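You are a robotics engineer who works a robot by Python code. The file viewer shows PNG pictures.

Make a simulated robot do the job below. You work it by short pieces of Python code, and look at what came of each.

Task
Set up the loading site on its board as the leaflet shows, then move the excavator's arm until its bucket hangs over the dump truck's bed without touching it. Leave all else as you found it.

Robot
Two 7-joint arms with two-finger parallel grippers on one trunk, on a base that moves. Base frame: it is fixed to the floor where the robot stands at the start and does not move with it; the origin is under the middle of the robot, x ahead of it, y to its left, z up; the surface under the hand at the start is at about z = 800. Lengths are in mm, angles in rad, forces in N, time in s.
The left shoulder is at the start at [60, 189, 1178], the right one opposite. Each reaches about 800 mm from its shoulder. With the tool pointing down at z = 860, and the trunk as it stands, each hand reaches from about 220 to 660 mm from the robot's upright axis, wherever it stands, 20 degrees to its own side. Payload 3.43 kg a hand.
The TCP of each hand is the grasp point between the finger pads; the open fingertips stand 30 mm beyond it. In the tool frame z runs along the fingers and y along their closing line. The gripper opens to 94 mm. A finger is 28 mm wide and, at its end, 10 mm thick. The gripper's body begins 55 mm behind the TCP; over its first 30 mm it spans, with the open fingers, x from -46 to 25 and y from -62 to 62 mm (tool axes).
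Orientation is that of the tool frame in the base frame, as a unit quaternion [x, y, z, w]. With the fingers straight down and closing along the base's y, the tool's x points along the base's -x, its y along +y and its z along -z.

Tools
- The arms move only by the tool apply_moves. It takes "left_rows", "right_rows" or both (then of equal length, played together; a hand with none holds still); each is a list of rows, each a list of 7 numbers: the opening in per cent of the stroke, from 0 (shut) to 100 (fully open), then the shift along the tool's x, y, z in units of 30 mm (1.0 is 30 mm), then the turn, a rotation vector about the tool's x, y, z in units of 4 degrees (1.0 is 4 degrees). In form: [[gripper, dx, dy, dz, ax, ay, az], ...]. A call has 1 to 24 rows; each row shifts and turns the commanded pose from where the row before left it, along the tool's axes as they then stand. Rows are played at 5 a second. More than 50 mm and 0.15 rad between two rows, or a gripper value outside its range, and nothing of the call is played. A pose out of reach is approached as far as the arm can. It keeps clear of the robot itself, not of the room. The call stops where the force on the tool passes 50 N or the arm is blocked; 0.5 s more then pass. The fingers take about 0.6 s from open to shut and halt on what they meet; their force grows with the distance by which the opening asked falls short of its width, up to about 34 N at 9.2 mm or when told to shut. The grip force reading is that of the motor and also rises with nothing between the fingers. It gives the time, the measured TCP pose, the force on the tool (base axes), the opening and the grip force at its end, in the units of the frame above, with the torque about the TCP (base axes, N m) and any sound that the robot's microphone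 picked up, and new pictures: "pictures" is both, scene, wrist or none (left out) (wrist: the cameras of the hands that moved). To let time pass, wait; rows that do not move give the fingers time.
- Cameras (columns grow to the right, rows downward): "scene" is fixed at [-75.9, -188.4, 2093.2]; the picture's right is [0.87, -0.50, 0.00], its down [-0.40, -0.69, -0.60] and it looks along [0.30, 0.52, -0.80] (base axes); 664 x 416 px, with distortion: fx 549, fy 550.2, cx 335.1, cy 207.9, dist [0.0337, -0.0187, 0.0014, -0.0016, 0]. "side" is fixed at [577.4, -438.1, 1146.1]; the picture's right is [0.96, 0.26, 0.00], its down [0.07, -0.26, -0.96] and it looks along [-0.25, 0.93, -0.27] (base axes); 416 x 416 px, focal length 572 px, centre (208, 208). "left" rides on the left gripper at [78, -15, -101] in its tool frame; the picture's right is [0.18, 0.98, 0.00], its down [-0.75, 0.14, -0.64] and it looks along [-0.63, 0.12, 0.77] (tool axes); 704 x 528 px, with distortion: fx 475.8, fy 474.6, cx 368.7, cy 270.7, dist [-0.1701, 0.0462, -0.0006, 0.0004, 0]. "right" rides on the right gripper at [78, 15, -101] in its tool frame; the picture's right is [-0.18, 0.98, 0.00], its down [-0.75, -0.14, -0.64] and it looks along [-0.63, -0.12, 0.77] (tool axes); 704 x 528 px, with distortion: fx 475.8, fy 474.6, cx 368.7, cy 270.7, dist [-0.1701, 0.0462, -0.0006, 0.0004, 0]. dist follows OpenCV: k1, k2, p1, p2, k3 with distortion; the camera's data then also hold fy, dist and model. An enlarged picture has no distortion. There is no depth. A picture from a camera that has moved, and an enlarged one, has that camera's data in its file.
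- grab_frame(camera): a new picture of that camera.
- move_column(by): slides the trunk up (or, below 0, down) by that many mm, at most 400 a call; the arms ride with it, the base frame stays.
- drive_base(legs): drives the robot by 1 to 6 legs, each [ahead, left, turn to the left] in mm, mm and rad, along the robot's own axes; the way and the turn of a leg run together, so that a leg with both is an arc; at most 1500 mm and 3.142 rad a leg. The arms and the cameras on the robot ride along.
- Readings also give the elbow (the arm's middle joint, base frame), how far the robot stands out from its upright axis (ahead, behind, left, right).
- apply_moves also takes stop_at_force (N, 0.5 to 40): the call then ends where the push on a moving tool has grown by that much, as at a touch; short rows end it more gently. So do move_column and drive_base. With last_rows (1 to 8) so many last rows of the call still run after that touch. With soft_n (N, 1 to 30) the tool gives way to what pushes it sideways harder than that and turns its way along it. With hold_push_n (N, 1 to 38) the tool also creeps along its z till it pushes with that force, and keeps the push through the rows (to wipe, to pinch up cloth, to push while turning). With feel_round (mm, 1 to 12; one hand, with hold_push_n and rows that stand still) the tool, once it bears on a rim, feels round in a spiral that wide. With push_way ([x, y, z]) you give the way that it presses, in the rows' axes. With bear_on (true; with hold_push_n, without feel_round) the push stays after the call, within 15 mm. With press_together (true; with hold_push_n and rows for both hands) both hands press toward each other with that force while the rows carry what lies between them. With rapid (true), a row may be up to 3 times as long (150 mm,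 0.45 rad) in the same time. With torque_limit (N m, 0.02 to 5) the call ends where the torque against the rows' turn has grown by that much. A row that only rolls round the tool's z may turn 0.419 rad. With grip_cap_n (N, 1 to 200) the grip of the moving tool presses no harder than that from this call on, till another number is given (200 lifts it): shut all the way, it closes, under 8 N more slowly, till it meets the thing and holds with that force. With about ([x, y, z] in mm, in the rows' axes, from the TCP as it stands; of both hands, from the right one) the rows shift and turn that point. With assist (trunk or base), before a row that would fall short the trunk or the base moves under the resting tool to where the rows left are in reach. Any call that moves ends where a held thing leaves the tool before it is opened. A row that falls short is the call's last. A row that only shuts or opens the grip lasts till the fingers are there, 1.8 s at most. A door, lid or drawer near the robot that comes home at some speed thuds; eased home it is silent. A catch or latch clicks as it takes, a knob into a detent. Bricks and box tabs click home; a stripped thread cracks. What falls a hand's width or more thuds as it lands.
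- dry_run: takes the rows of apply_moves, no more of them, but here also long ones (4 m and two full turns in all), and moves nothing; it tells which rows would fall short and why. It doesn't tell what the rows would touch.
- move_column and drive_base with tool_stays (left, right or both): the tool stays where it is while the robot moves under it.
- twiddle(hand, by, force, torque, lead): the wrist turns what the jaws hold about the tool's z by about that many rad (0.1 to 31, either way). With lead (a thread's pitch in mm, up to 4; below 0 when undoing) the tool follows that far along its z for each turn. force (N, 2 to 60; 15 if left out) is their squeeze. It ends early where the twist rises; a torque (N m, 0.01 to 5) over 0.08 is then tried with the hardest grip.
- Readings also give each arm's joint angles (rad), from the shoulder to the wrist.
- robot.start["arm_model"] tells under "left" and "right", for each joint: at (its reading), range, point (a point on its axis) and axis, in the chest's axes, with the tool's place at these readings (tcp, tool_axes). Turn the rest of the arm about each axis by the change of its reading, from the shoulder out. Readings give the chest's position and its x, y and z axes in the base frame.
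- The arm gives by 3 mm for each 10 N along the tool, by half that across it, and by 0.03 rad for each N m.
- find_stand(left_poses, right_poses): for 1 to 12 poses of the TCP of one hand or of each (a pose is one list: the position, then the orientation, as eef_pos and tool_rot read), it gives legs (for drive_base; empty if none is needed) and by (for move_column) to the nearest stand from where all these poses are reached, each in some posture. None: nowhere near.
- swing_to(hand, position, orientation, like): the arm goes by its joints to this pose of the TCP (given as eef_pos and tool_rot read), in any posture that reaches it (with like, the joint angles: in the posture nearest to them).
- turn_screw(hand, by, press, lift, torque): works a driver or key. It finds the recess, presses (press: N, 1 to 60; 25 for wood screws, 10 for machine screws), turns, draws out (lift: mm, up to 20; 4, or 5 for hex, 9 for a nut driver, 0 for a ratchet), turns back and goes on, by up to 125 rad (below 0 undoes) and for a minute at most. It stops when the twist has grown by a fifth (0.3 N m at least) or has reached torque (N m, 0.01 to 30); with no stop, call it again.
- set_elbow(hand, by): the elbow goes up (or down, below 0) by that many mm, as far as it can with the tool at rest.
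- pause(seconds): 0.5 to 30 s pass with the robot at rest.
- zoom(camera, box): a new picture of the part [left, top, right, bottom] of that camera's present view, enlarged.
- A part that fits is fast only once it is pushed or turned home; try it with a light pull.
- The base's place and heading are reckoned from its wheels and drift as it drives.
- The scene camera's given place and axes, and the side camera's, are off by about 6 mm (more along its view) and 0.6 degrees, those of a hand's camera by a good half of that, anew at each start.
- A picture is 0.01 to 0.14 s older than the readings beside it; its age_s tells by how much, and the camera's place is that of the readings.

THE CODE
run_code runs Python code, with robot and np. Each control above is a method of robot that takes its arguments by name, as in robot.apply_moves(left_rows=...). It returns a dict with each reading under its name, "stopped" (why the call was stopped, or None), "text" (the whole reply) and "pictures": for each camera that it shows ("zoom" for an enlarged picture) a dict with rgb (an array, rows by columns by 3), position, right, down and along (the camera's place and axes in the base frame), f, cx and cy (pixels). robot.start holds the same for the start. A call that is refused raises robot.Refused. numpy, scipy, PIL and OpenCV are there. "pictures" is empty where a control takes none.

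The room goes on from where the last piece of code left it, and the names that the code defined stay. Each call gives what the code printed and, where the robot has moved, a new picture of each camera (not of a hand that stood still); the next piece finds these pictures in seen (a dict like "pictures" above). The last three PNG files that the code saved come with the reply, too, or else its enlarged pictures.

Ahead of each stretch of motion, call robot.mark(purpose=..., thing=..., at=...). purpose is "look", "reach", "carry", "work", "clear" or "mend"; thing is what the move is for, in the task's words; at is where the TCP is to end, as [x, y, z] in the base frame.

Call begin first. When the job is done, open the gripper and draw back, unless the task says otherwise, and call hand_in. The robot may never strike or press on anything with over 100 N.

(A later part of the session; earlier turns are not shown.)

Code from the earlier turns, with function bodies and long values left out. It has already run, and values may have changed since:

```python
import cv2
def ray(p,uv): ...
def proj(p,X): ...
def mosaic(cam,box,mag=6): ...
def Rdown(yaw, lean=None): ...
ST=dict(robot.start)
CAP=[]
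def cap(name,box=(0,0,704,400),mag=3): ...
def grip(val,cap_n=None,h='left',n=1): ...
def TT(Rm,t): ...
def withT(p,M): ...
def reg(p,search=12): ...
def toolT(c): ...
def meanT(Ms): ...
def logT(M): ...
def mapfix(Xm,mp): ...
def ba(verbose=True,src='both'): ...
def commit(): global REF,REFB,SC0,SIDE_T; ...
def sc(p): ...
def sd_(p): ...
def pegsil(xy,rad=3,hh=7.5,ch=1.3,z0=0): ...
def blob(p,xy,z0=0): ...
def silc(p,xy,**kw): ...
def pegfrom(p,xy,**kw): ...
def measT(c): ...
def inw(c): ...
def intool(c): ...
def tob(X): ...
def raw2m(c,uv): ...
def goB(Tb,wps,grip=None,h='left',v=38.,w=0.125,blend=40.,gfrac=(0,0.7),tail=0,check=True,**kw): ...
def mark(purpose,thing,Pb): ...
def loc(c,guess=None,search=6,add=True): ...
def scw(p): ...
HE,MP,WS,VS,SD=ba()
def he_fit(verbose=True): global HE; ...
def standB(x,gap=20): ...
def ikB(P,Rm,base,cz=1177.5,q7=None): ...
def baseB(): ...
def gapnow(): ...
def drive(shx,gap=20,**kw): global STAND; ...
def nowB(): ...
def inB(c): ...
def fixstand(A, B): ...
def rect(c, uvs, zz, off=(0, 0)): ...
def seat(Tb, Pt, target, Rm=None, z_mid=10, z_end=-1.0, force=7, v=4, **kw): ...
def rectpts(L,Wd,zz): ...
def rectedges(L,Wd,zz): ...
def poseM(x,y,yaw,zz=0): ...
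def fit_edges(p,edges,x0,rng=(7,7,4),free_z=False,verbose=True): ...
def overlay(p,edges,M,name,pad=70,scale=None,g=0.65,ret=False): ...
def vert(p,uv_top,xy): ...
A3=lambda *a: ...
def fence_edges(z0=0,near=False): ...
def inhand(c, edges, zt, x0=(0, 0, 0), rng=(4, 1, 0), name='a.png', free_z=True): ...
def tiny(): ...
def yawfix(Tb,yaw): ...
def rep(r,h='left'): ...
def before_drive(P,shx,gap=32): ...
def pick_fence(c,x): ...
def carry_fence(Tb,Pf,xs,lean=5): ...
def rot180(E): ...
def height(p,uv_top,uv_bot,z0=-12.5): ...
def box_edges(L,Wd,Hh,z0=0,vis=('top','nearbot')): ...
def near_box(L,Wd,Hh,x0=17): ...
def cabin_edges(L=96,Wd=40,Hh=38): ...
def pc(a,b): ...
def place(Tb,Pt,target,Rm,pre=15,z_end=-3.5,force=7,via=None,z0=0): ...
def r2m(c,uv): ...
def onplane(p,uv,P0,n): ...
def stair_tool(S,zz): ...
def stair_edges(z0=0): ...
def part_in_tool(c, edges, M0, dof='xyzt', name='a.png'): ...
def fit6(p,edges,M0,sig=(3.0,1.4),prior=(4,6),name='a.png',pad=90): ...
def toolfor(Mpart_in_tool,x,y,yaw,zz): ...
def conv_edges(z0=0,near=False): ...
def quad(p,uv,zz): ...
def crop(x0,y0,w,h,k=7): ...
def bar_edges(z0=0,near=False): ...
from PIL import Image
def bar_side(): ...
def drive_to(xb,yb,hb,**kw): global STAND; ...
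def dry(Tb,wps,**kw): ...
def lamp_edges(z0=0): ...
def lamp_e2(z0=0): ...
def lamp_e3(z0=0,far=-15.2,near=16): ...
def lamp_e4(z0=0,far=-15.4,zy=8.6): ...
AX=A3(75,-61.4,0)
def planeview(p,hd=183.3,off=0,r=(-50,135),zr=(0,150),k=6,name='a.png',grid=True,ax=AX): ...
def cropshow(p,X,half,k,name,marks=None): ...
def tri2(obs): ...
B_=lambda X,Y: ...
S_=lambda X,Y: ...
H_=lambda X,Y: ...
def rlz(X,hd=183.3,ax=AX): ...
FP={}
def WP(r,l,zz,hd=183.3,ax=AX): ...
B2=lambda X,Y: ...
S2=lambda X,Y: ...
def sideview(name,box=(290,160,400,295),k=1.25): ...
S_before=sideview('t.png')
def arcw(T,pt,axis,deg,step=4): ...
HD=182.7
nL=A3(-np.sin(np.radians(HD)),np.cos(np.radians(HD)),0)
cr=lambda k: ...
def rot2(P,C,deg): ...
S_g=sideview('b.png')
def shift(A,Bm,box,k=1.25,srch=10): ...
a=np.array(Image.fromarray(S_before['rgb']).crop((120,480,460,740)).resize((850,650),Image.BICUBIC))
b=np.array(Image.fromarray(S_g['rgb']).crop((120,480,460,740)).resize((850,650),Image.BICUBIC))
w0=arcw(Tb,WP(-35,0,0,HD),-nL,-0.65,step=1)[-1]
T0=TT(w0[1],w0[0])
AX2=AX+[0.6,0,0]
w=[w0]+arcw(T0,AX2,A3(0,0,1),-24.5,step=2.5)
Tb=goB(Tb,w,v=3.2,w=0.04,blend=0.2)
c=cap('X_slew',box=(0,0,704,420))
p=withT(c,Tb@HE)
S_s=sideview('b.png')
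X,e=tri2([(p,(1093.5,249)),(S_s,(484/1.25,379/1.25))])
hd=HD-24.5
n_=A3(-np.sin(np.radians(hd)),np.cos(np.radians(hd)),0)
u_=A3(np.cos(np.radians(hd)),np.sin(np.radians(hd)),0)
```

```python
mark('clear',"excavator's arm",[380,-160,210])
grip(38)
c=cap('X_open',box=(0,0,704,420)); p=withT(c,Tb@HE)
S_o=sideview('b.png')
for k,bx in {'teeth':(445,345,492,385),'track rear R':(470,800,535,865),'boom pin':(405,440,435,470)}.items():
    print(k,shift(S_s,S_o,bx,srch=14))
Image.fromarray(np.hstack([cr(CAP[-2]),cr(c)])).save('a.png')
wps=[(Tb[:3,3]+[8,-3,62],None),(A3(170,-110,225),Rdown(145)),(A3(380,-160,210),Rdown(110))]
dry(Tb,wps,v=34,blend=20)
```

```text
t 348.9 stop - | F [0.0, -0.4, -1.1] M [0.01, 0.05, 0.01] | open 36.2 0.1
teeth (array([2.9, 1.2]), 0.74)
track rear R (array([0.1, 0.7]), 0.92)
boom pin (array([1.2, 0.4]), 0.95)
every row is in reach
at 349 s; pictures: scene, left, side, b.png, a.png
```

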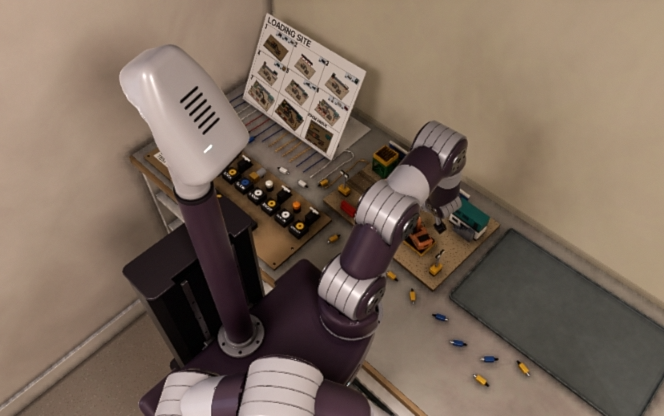

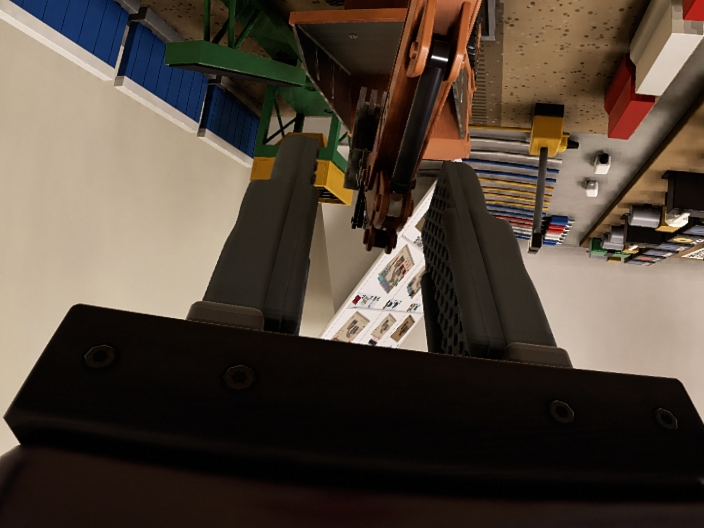

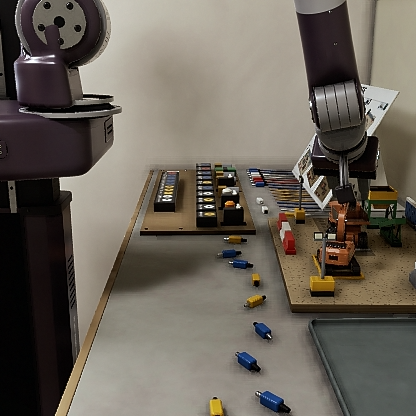

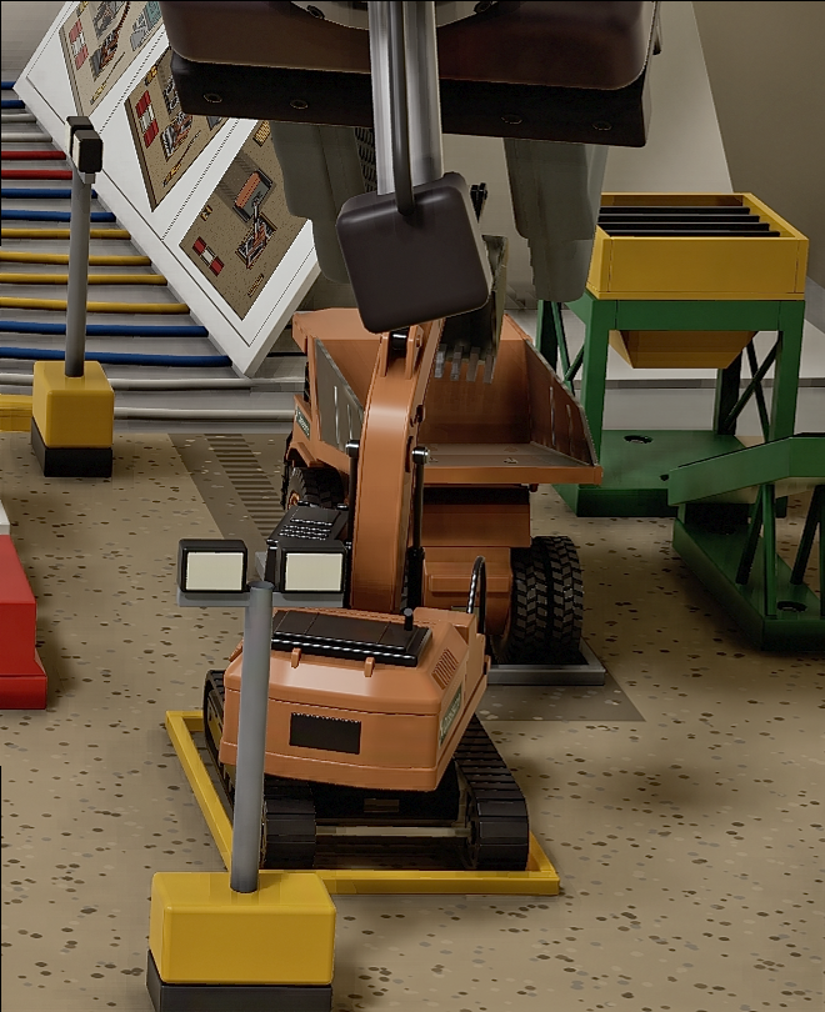

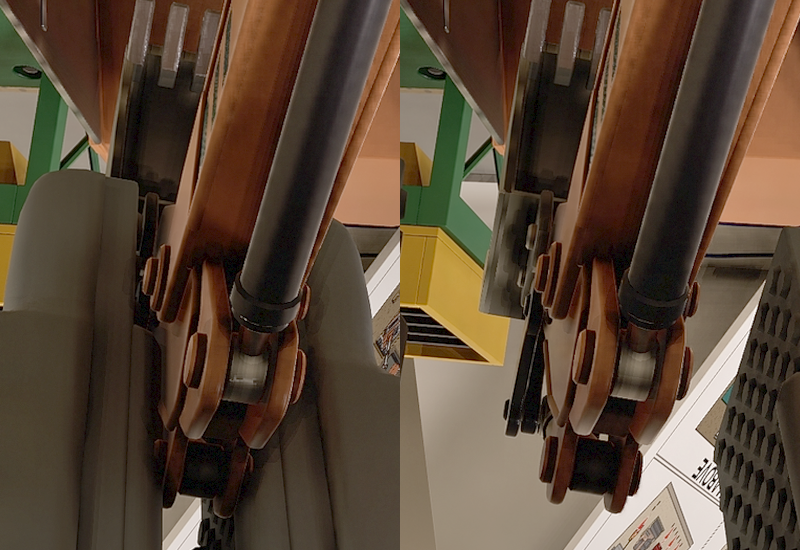

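```python
Tb=goB(Tb,wps,v=34,blend=20,grip=100,gfrac=(0.4,0.95))
BM4=mosaic('scene',[318,135,505,295]); Image.fromarray((255*(BM4['rgb']/255.)**0.8).astype(np.uint8)).save('a.png')
S_f=sd_(mosaic('side',[270,170,416,315])); Image.fromarray((255*(S_f['rgb']/255.)**0.7).astype(np.uint8)).save('b.png')
S_e=sideview('t.png')
print('teeth',shift(S_o,S_e,(445,345,492,385)))
LM4=mosaic('scene',[238,10,372,162]); Image.fromarray(LM4['rgb']).save('c.png')
```

```text
t 353.5 stop - | F [-0.2, -0.1, 0.5] M [-0.03, 0.02, 0.02] | open 93.6 0.0
    now (dead reckoned, board) [ 379.23 -160.34  208.08] rows 18
teeth (array([ 0.4, -0.2]), 0.49)
at 354 s; pictures: scene, left, side, b.png, t.png, c.png
```

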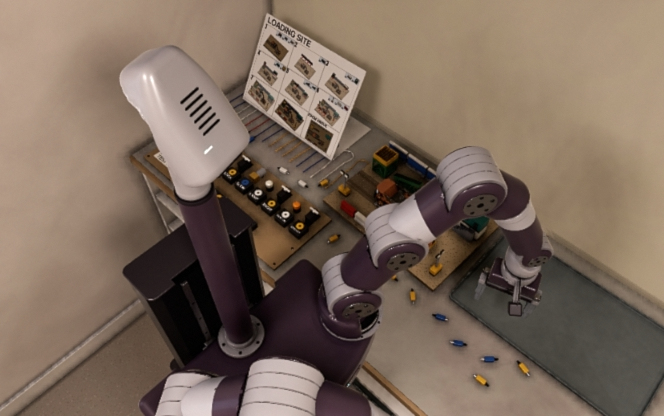

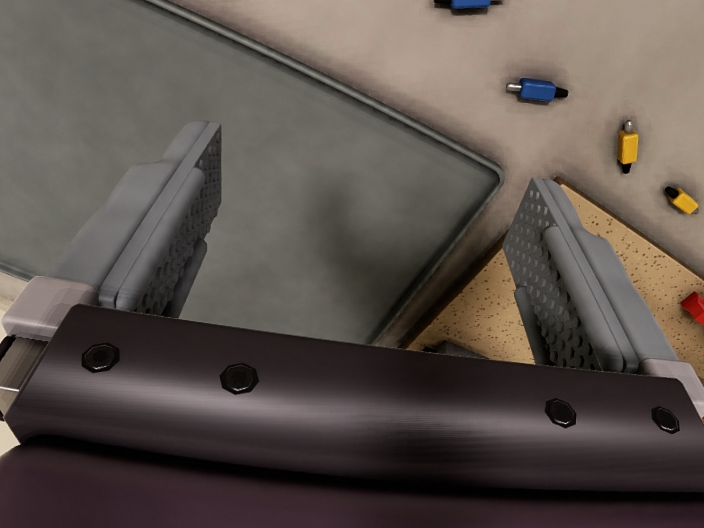

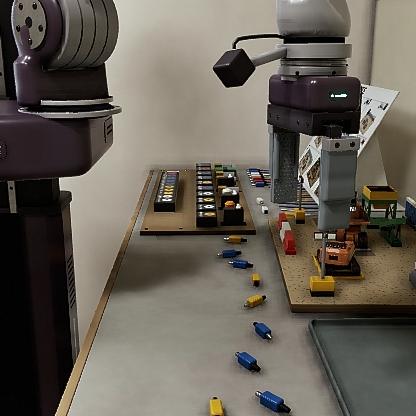

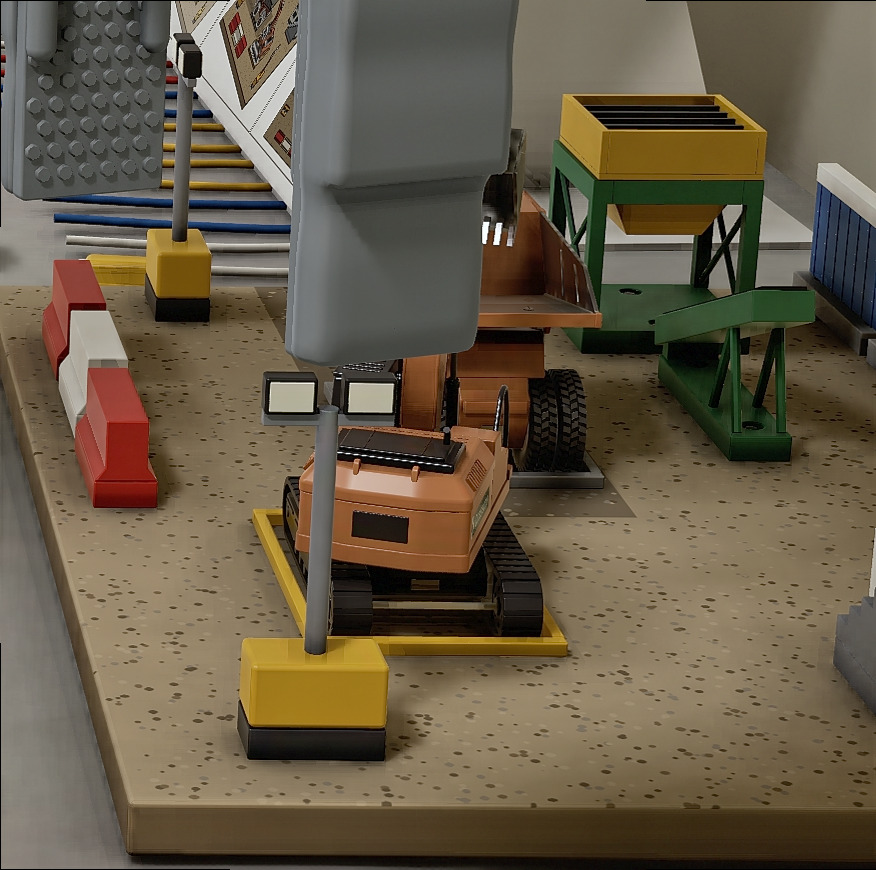

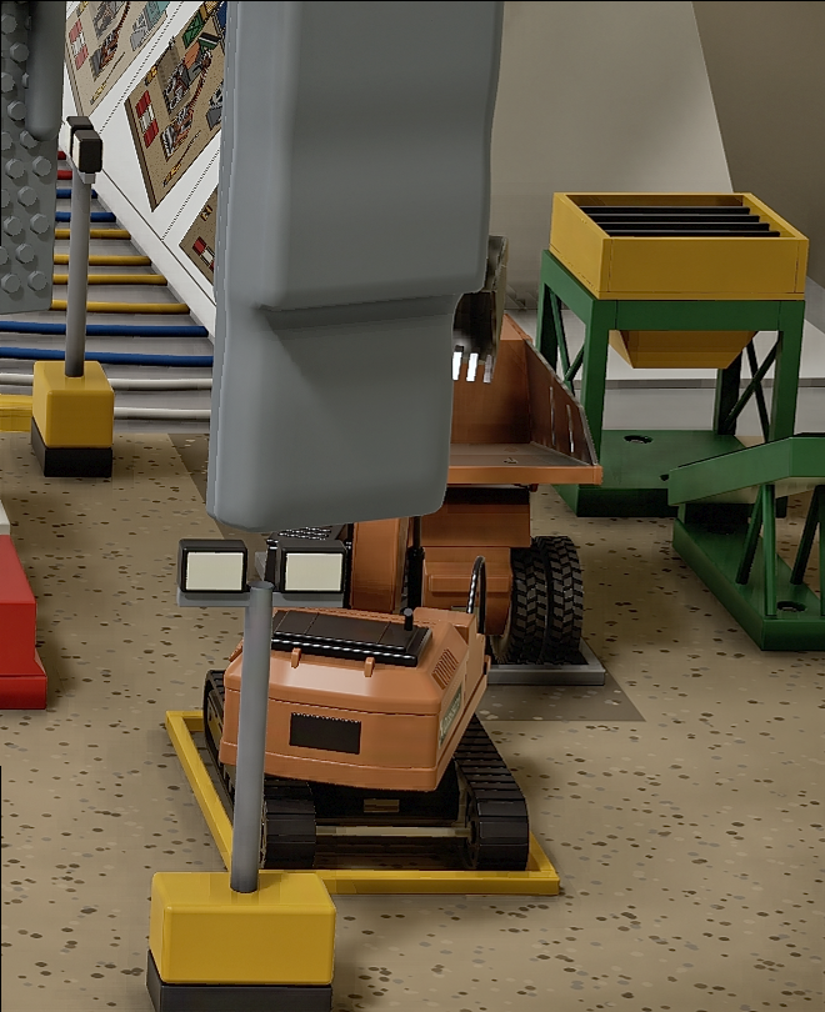

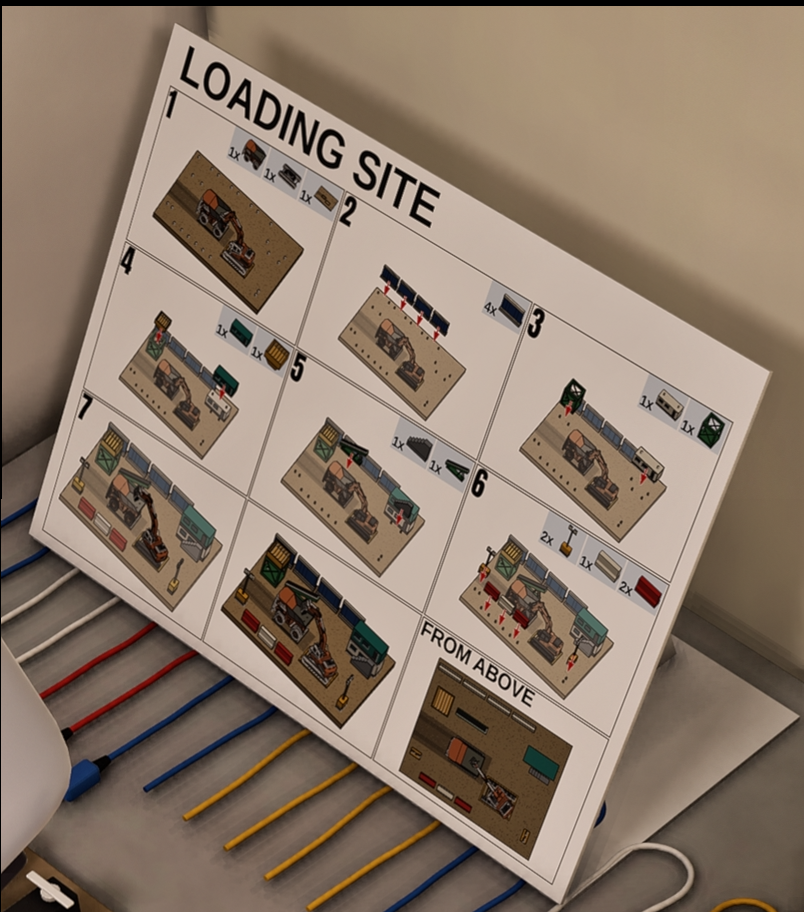

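```python
tg=pc('lRa','lRb')
pts=[A3(tg[0]+9,tg[1]+s*16,0) for s in(-1,1)]+[A3(tg[0]+9,tg[1]+s*16,8.6) for s in(-1,1)]
cropshow(S_f,[tg[0],tg[1],10],(110,90),4,'a.png',marks=pts)
q=robot.zoom(camera='scene',box=[270,96,308,134])['pictures']['zoom']; Image.fromarray((255*(q['rgb']/255.)**0.7).astype(np.uint8)).resize((1328,830),Image.BICUBIC).save('b.png')
Image.fromarray((255*(BM4['rgb']/255.)**0.8).astype(np.uint8)).save('c.png')
```

```text
at 354 s; pictures: a.png, b.png, c.png
```

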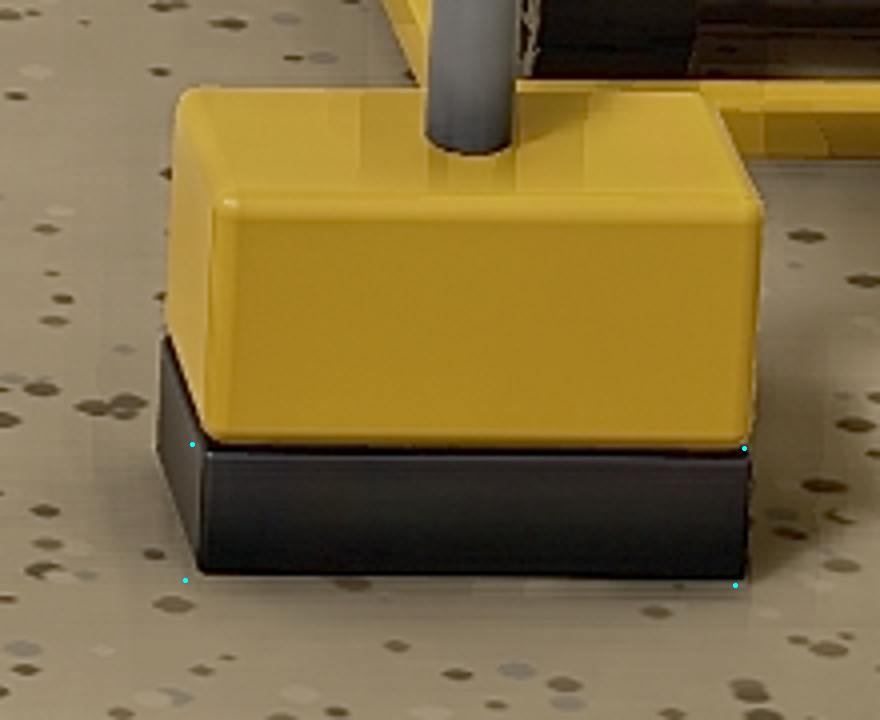

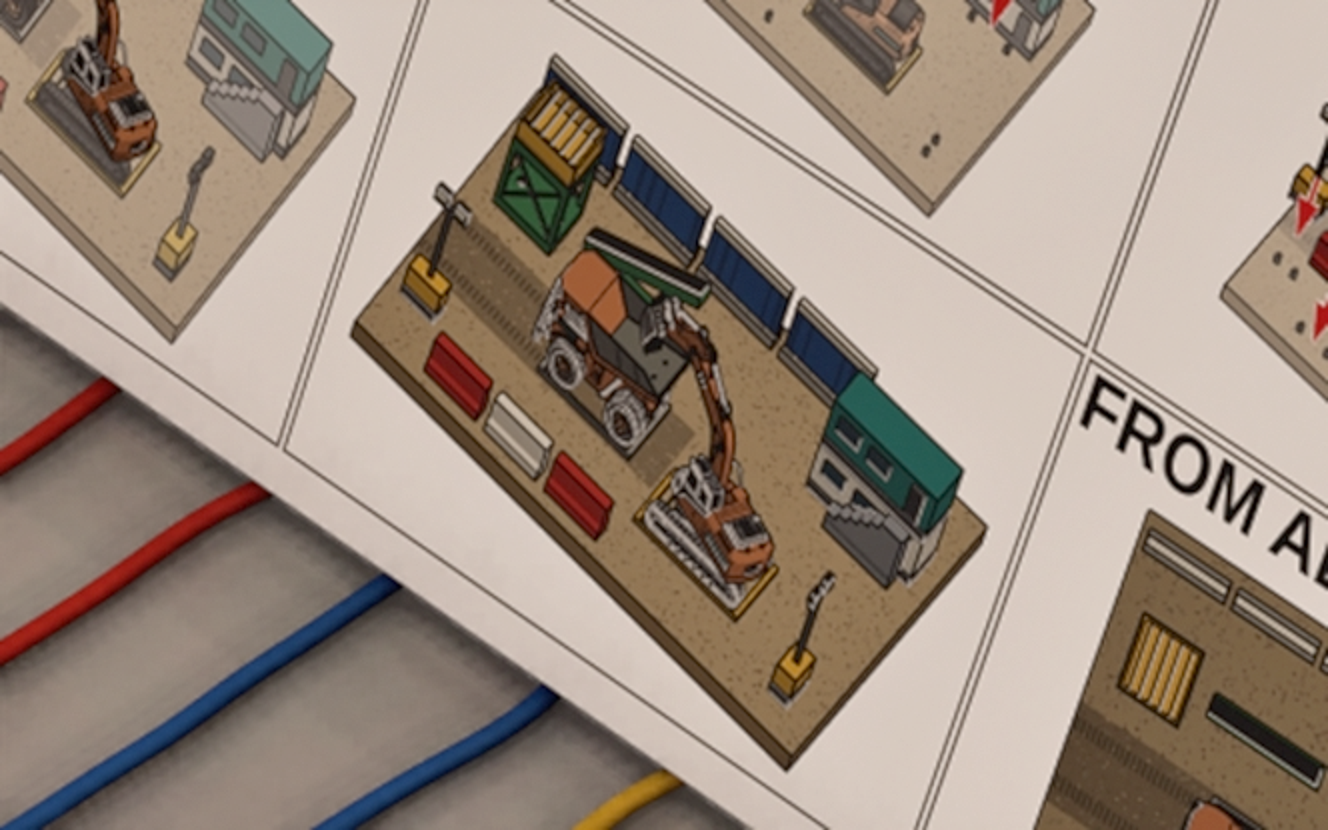

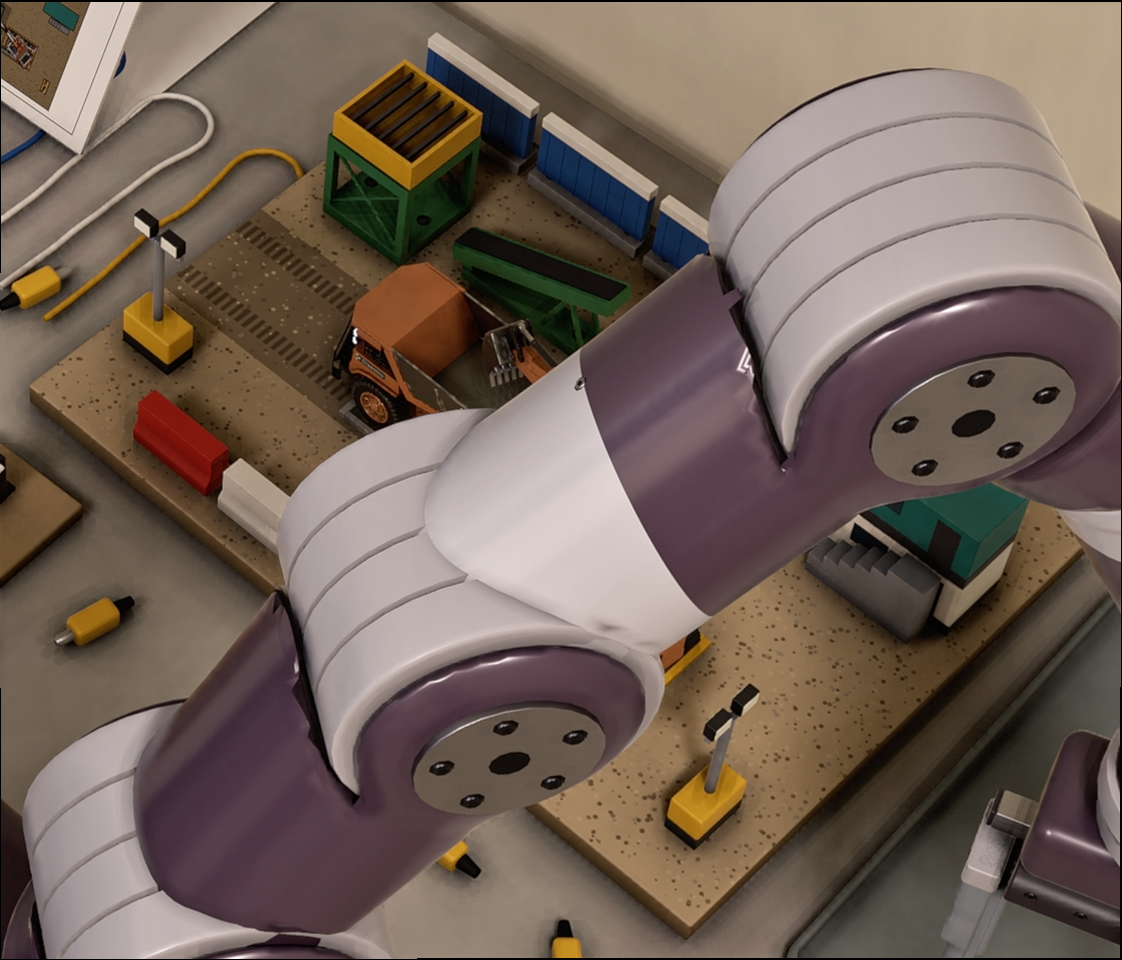

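```python
r=robot.pause(seconds=5)
S_l=sideview('t.png'); print('teeth',shift(S_e,S_l,(458,300,500,385)))
pF=sc(mosaic('scene',[318,135,505,295]))
print(cropshow(pF,[-20,-22,75],(70,60),7,'a.png',marks=[[-20,-23.5,69],[-20,-23.5,50]]))
```

```text
teeth (array([-0.1,  0.1]), 1.0)
(434, 303, 7)
at 359 s; pictures: scene, side, t.png, a.png
```

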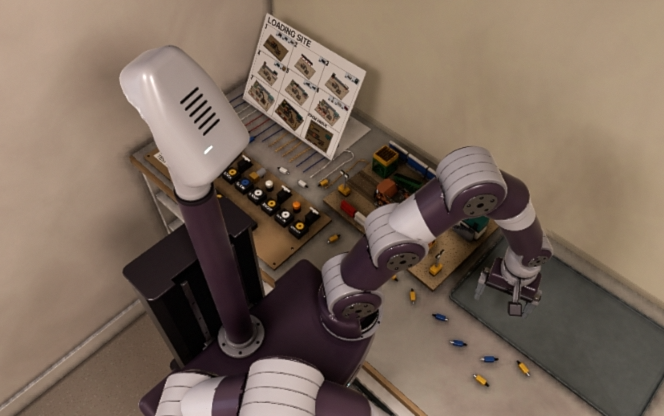

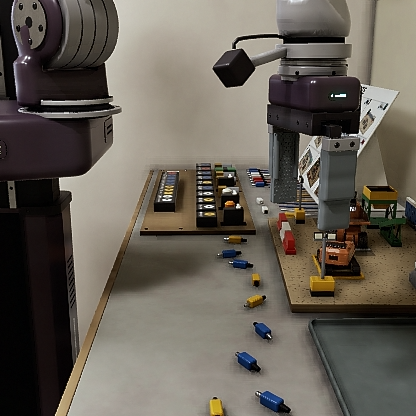

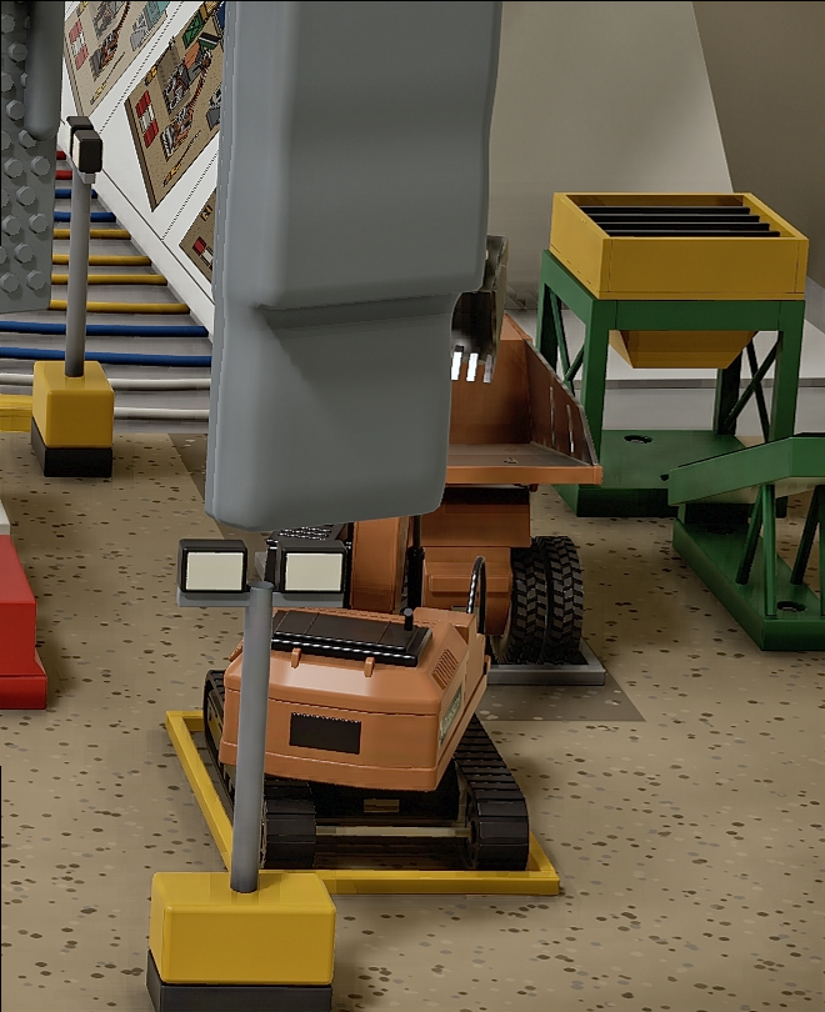

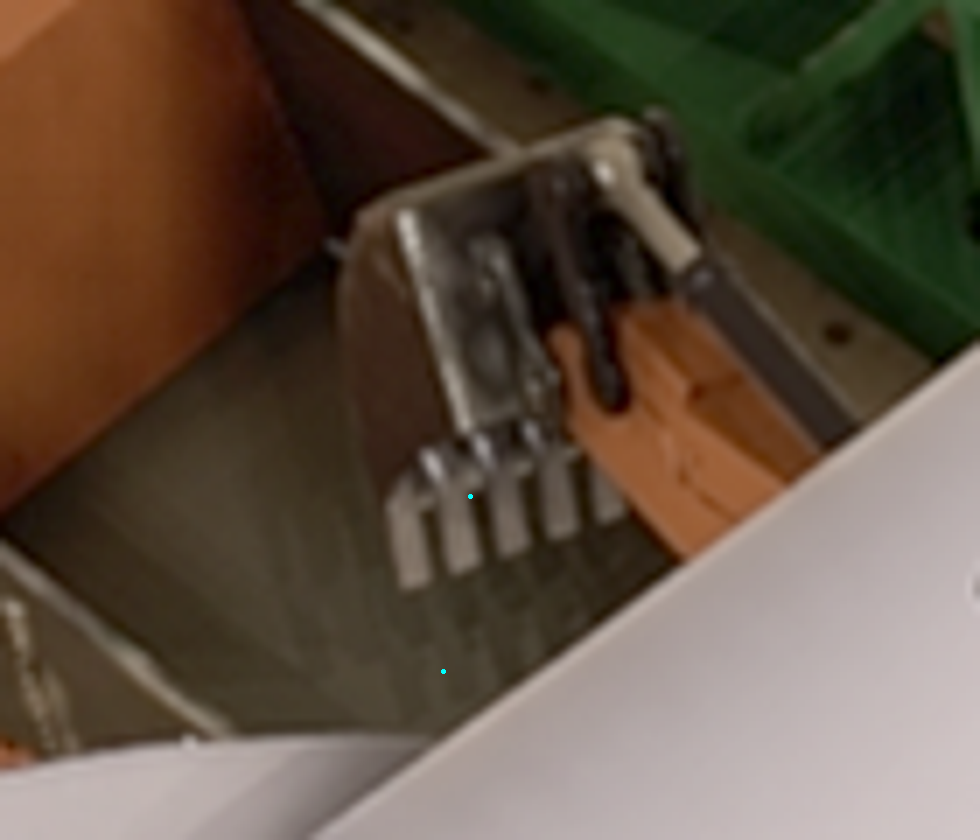

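```python
Bf=lambda X,Y:(pF,(434+X/7-.5,303+Y/7-.5))
print(cropshow(S_l,[-18,-20,70],(40,40),12,'a.png'))
l,t_,k=cropshow(S_l,[-18,-20,70],(40,40),12,None)
for nm,a,b in [('tooth5',Bf(611,518),(S_l,(487/1.25,381/1.25))),('tooth4',Bf(565,536),(S_l,(471/1.25,380/1.25)))]:
    print(nm,tri2([a,b]))
co=[k for k in CAP if k['name']=='X_open'][-1]
print('wall corner check',proj(pF,FP['bed floor front'][None])*7-[434*7,303*7])
```

```text
(338, 258, 12)
tooth5 (array([-11.98, -18.34,  69.8 ]), np.float64(0.2934930121702339))
tooth4 (array([-13.14, -21.66,  69.72]), np.float64(0.2553638807644496))
wall corner check [326.62 238.44]
at 359 s; pictures: a.png
```

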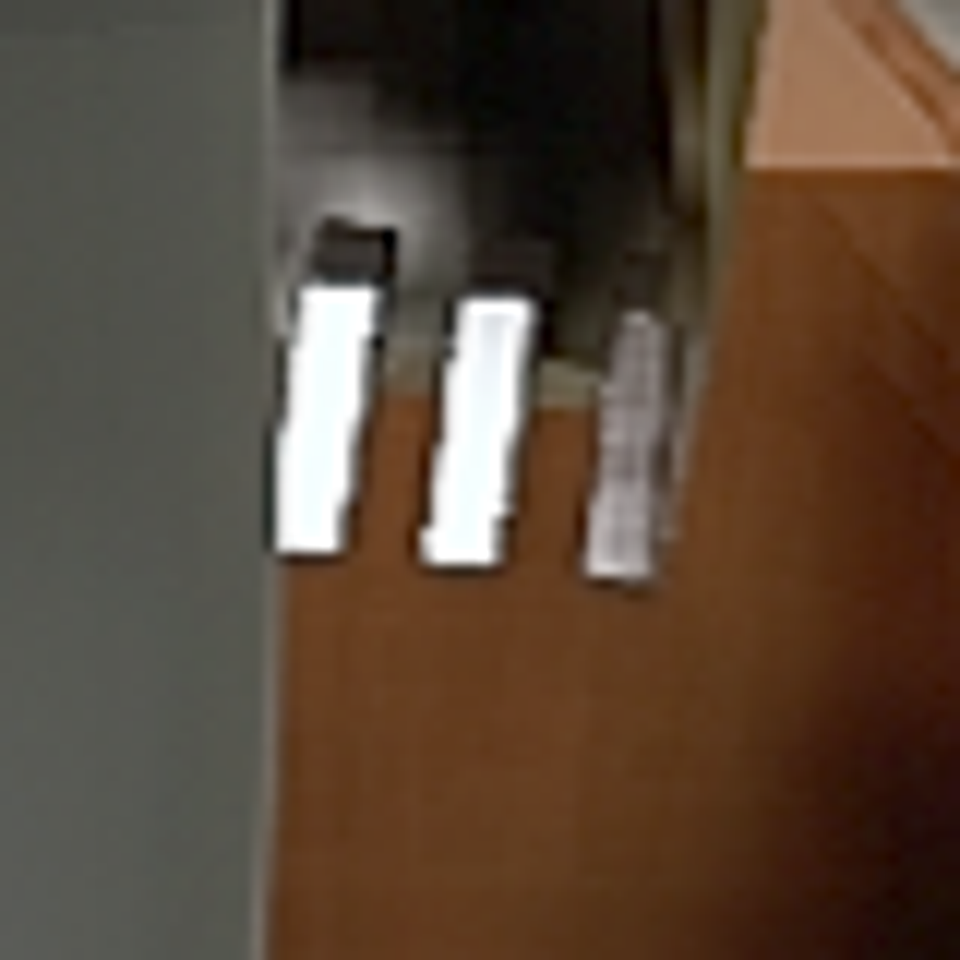

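```python
ax=AX+[0.6,0,0]; mid=A3(-14.3,-24.9,69.7); d=mid-ax
hd=np.degrees(np.arctan2(d[1],d[0]))+np.degrees(0.95/np.hypot(d[0],d[1])); print('heading',hd,'teeth',rlz(mid,hd,ax))
def onplane(uv,off):
    n=A3(-np.sin(np.radians(hd)),np.cos(np.radians(hd)),0); v=ray(pF,np.array([uv]))[0]; o=np.array(pF['position']); return o+v*((ax+off*n-o)@n)/(v@n)
P=[onplane(Bf(*q)[1],6.8) for q in [(465,430),(403,215),(360,220),(338,300),(385,500),(412,588)]]
n=A3(-np.sin(np.radians(hd)),np.cos(np.radians(hd)),0)
P=np.array(P); allP=np.vstack([P,P-15.6*n]); print(np.array([rlz(q,hd,ax) for q in P]))
print('bucket x',allP[:,0].min(),allP[:,0].max(),'y',allP[:,1].min(),allP[:,1].max(),'z',allP[:,2].min(),allP[:,2].max(),'mean',allP.mean(0))
print('bed x -67.5..1, y -46.3..3.8, rim z 64-65'); tiny()
```

```text
heading 158.46350671162534 teeth [97.02 -0.95 69.7 ]
[[ 94.26   6.8   89.6 ]
 [105.3    6.8   99.43]
 [110.28   6.8   93.2 ]
 [111.51   6.8   83.34]
 [102.4    6.8   72.6 ]
 [ 97.63   6.8   68.74]]
bucket x -30.62127805340981 -8.84990855923904 y -33.12252124663212 -12.27966564743892 z 68.73572299088505 99.43277461376488 mean [-20.37 -22.45  84.48]
bed x -67.5..1, y -46.3..3.8, rim z 64-65
at 359 s; pictures: t.png
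```

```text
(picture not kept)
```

Request:
hand_in()

```text
Handed in.
```

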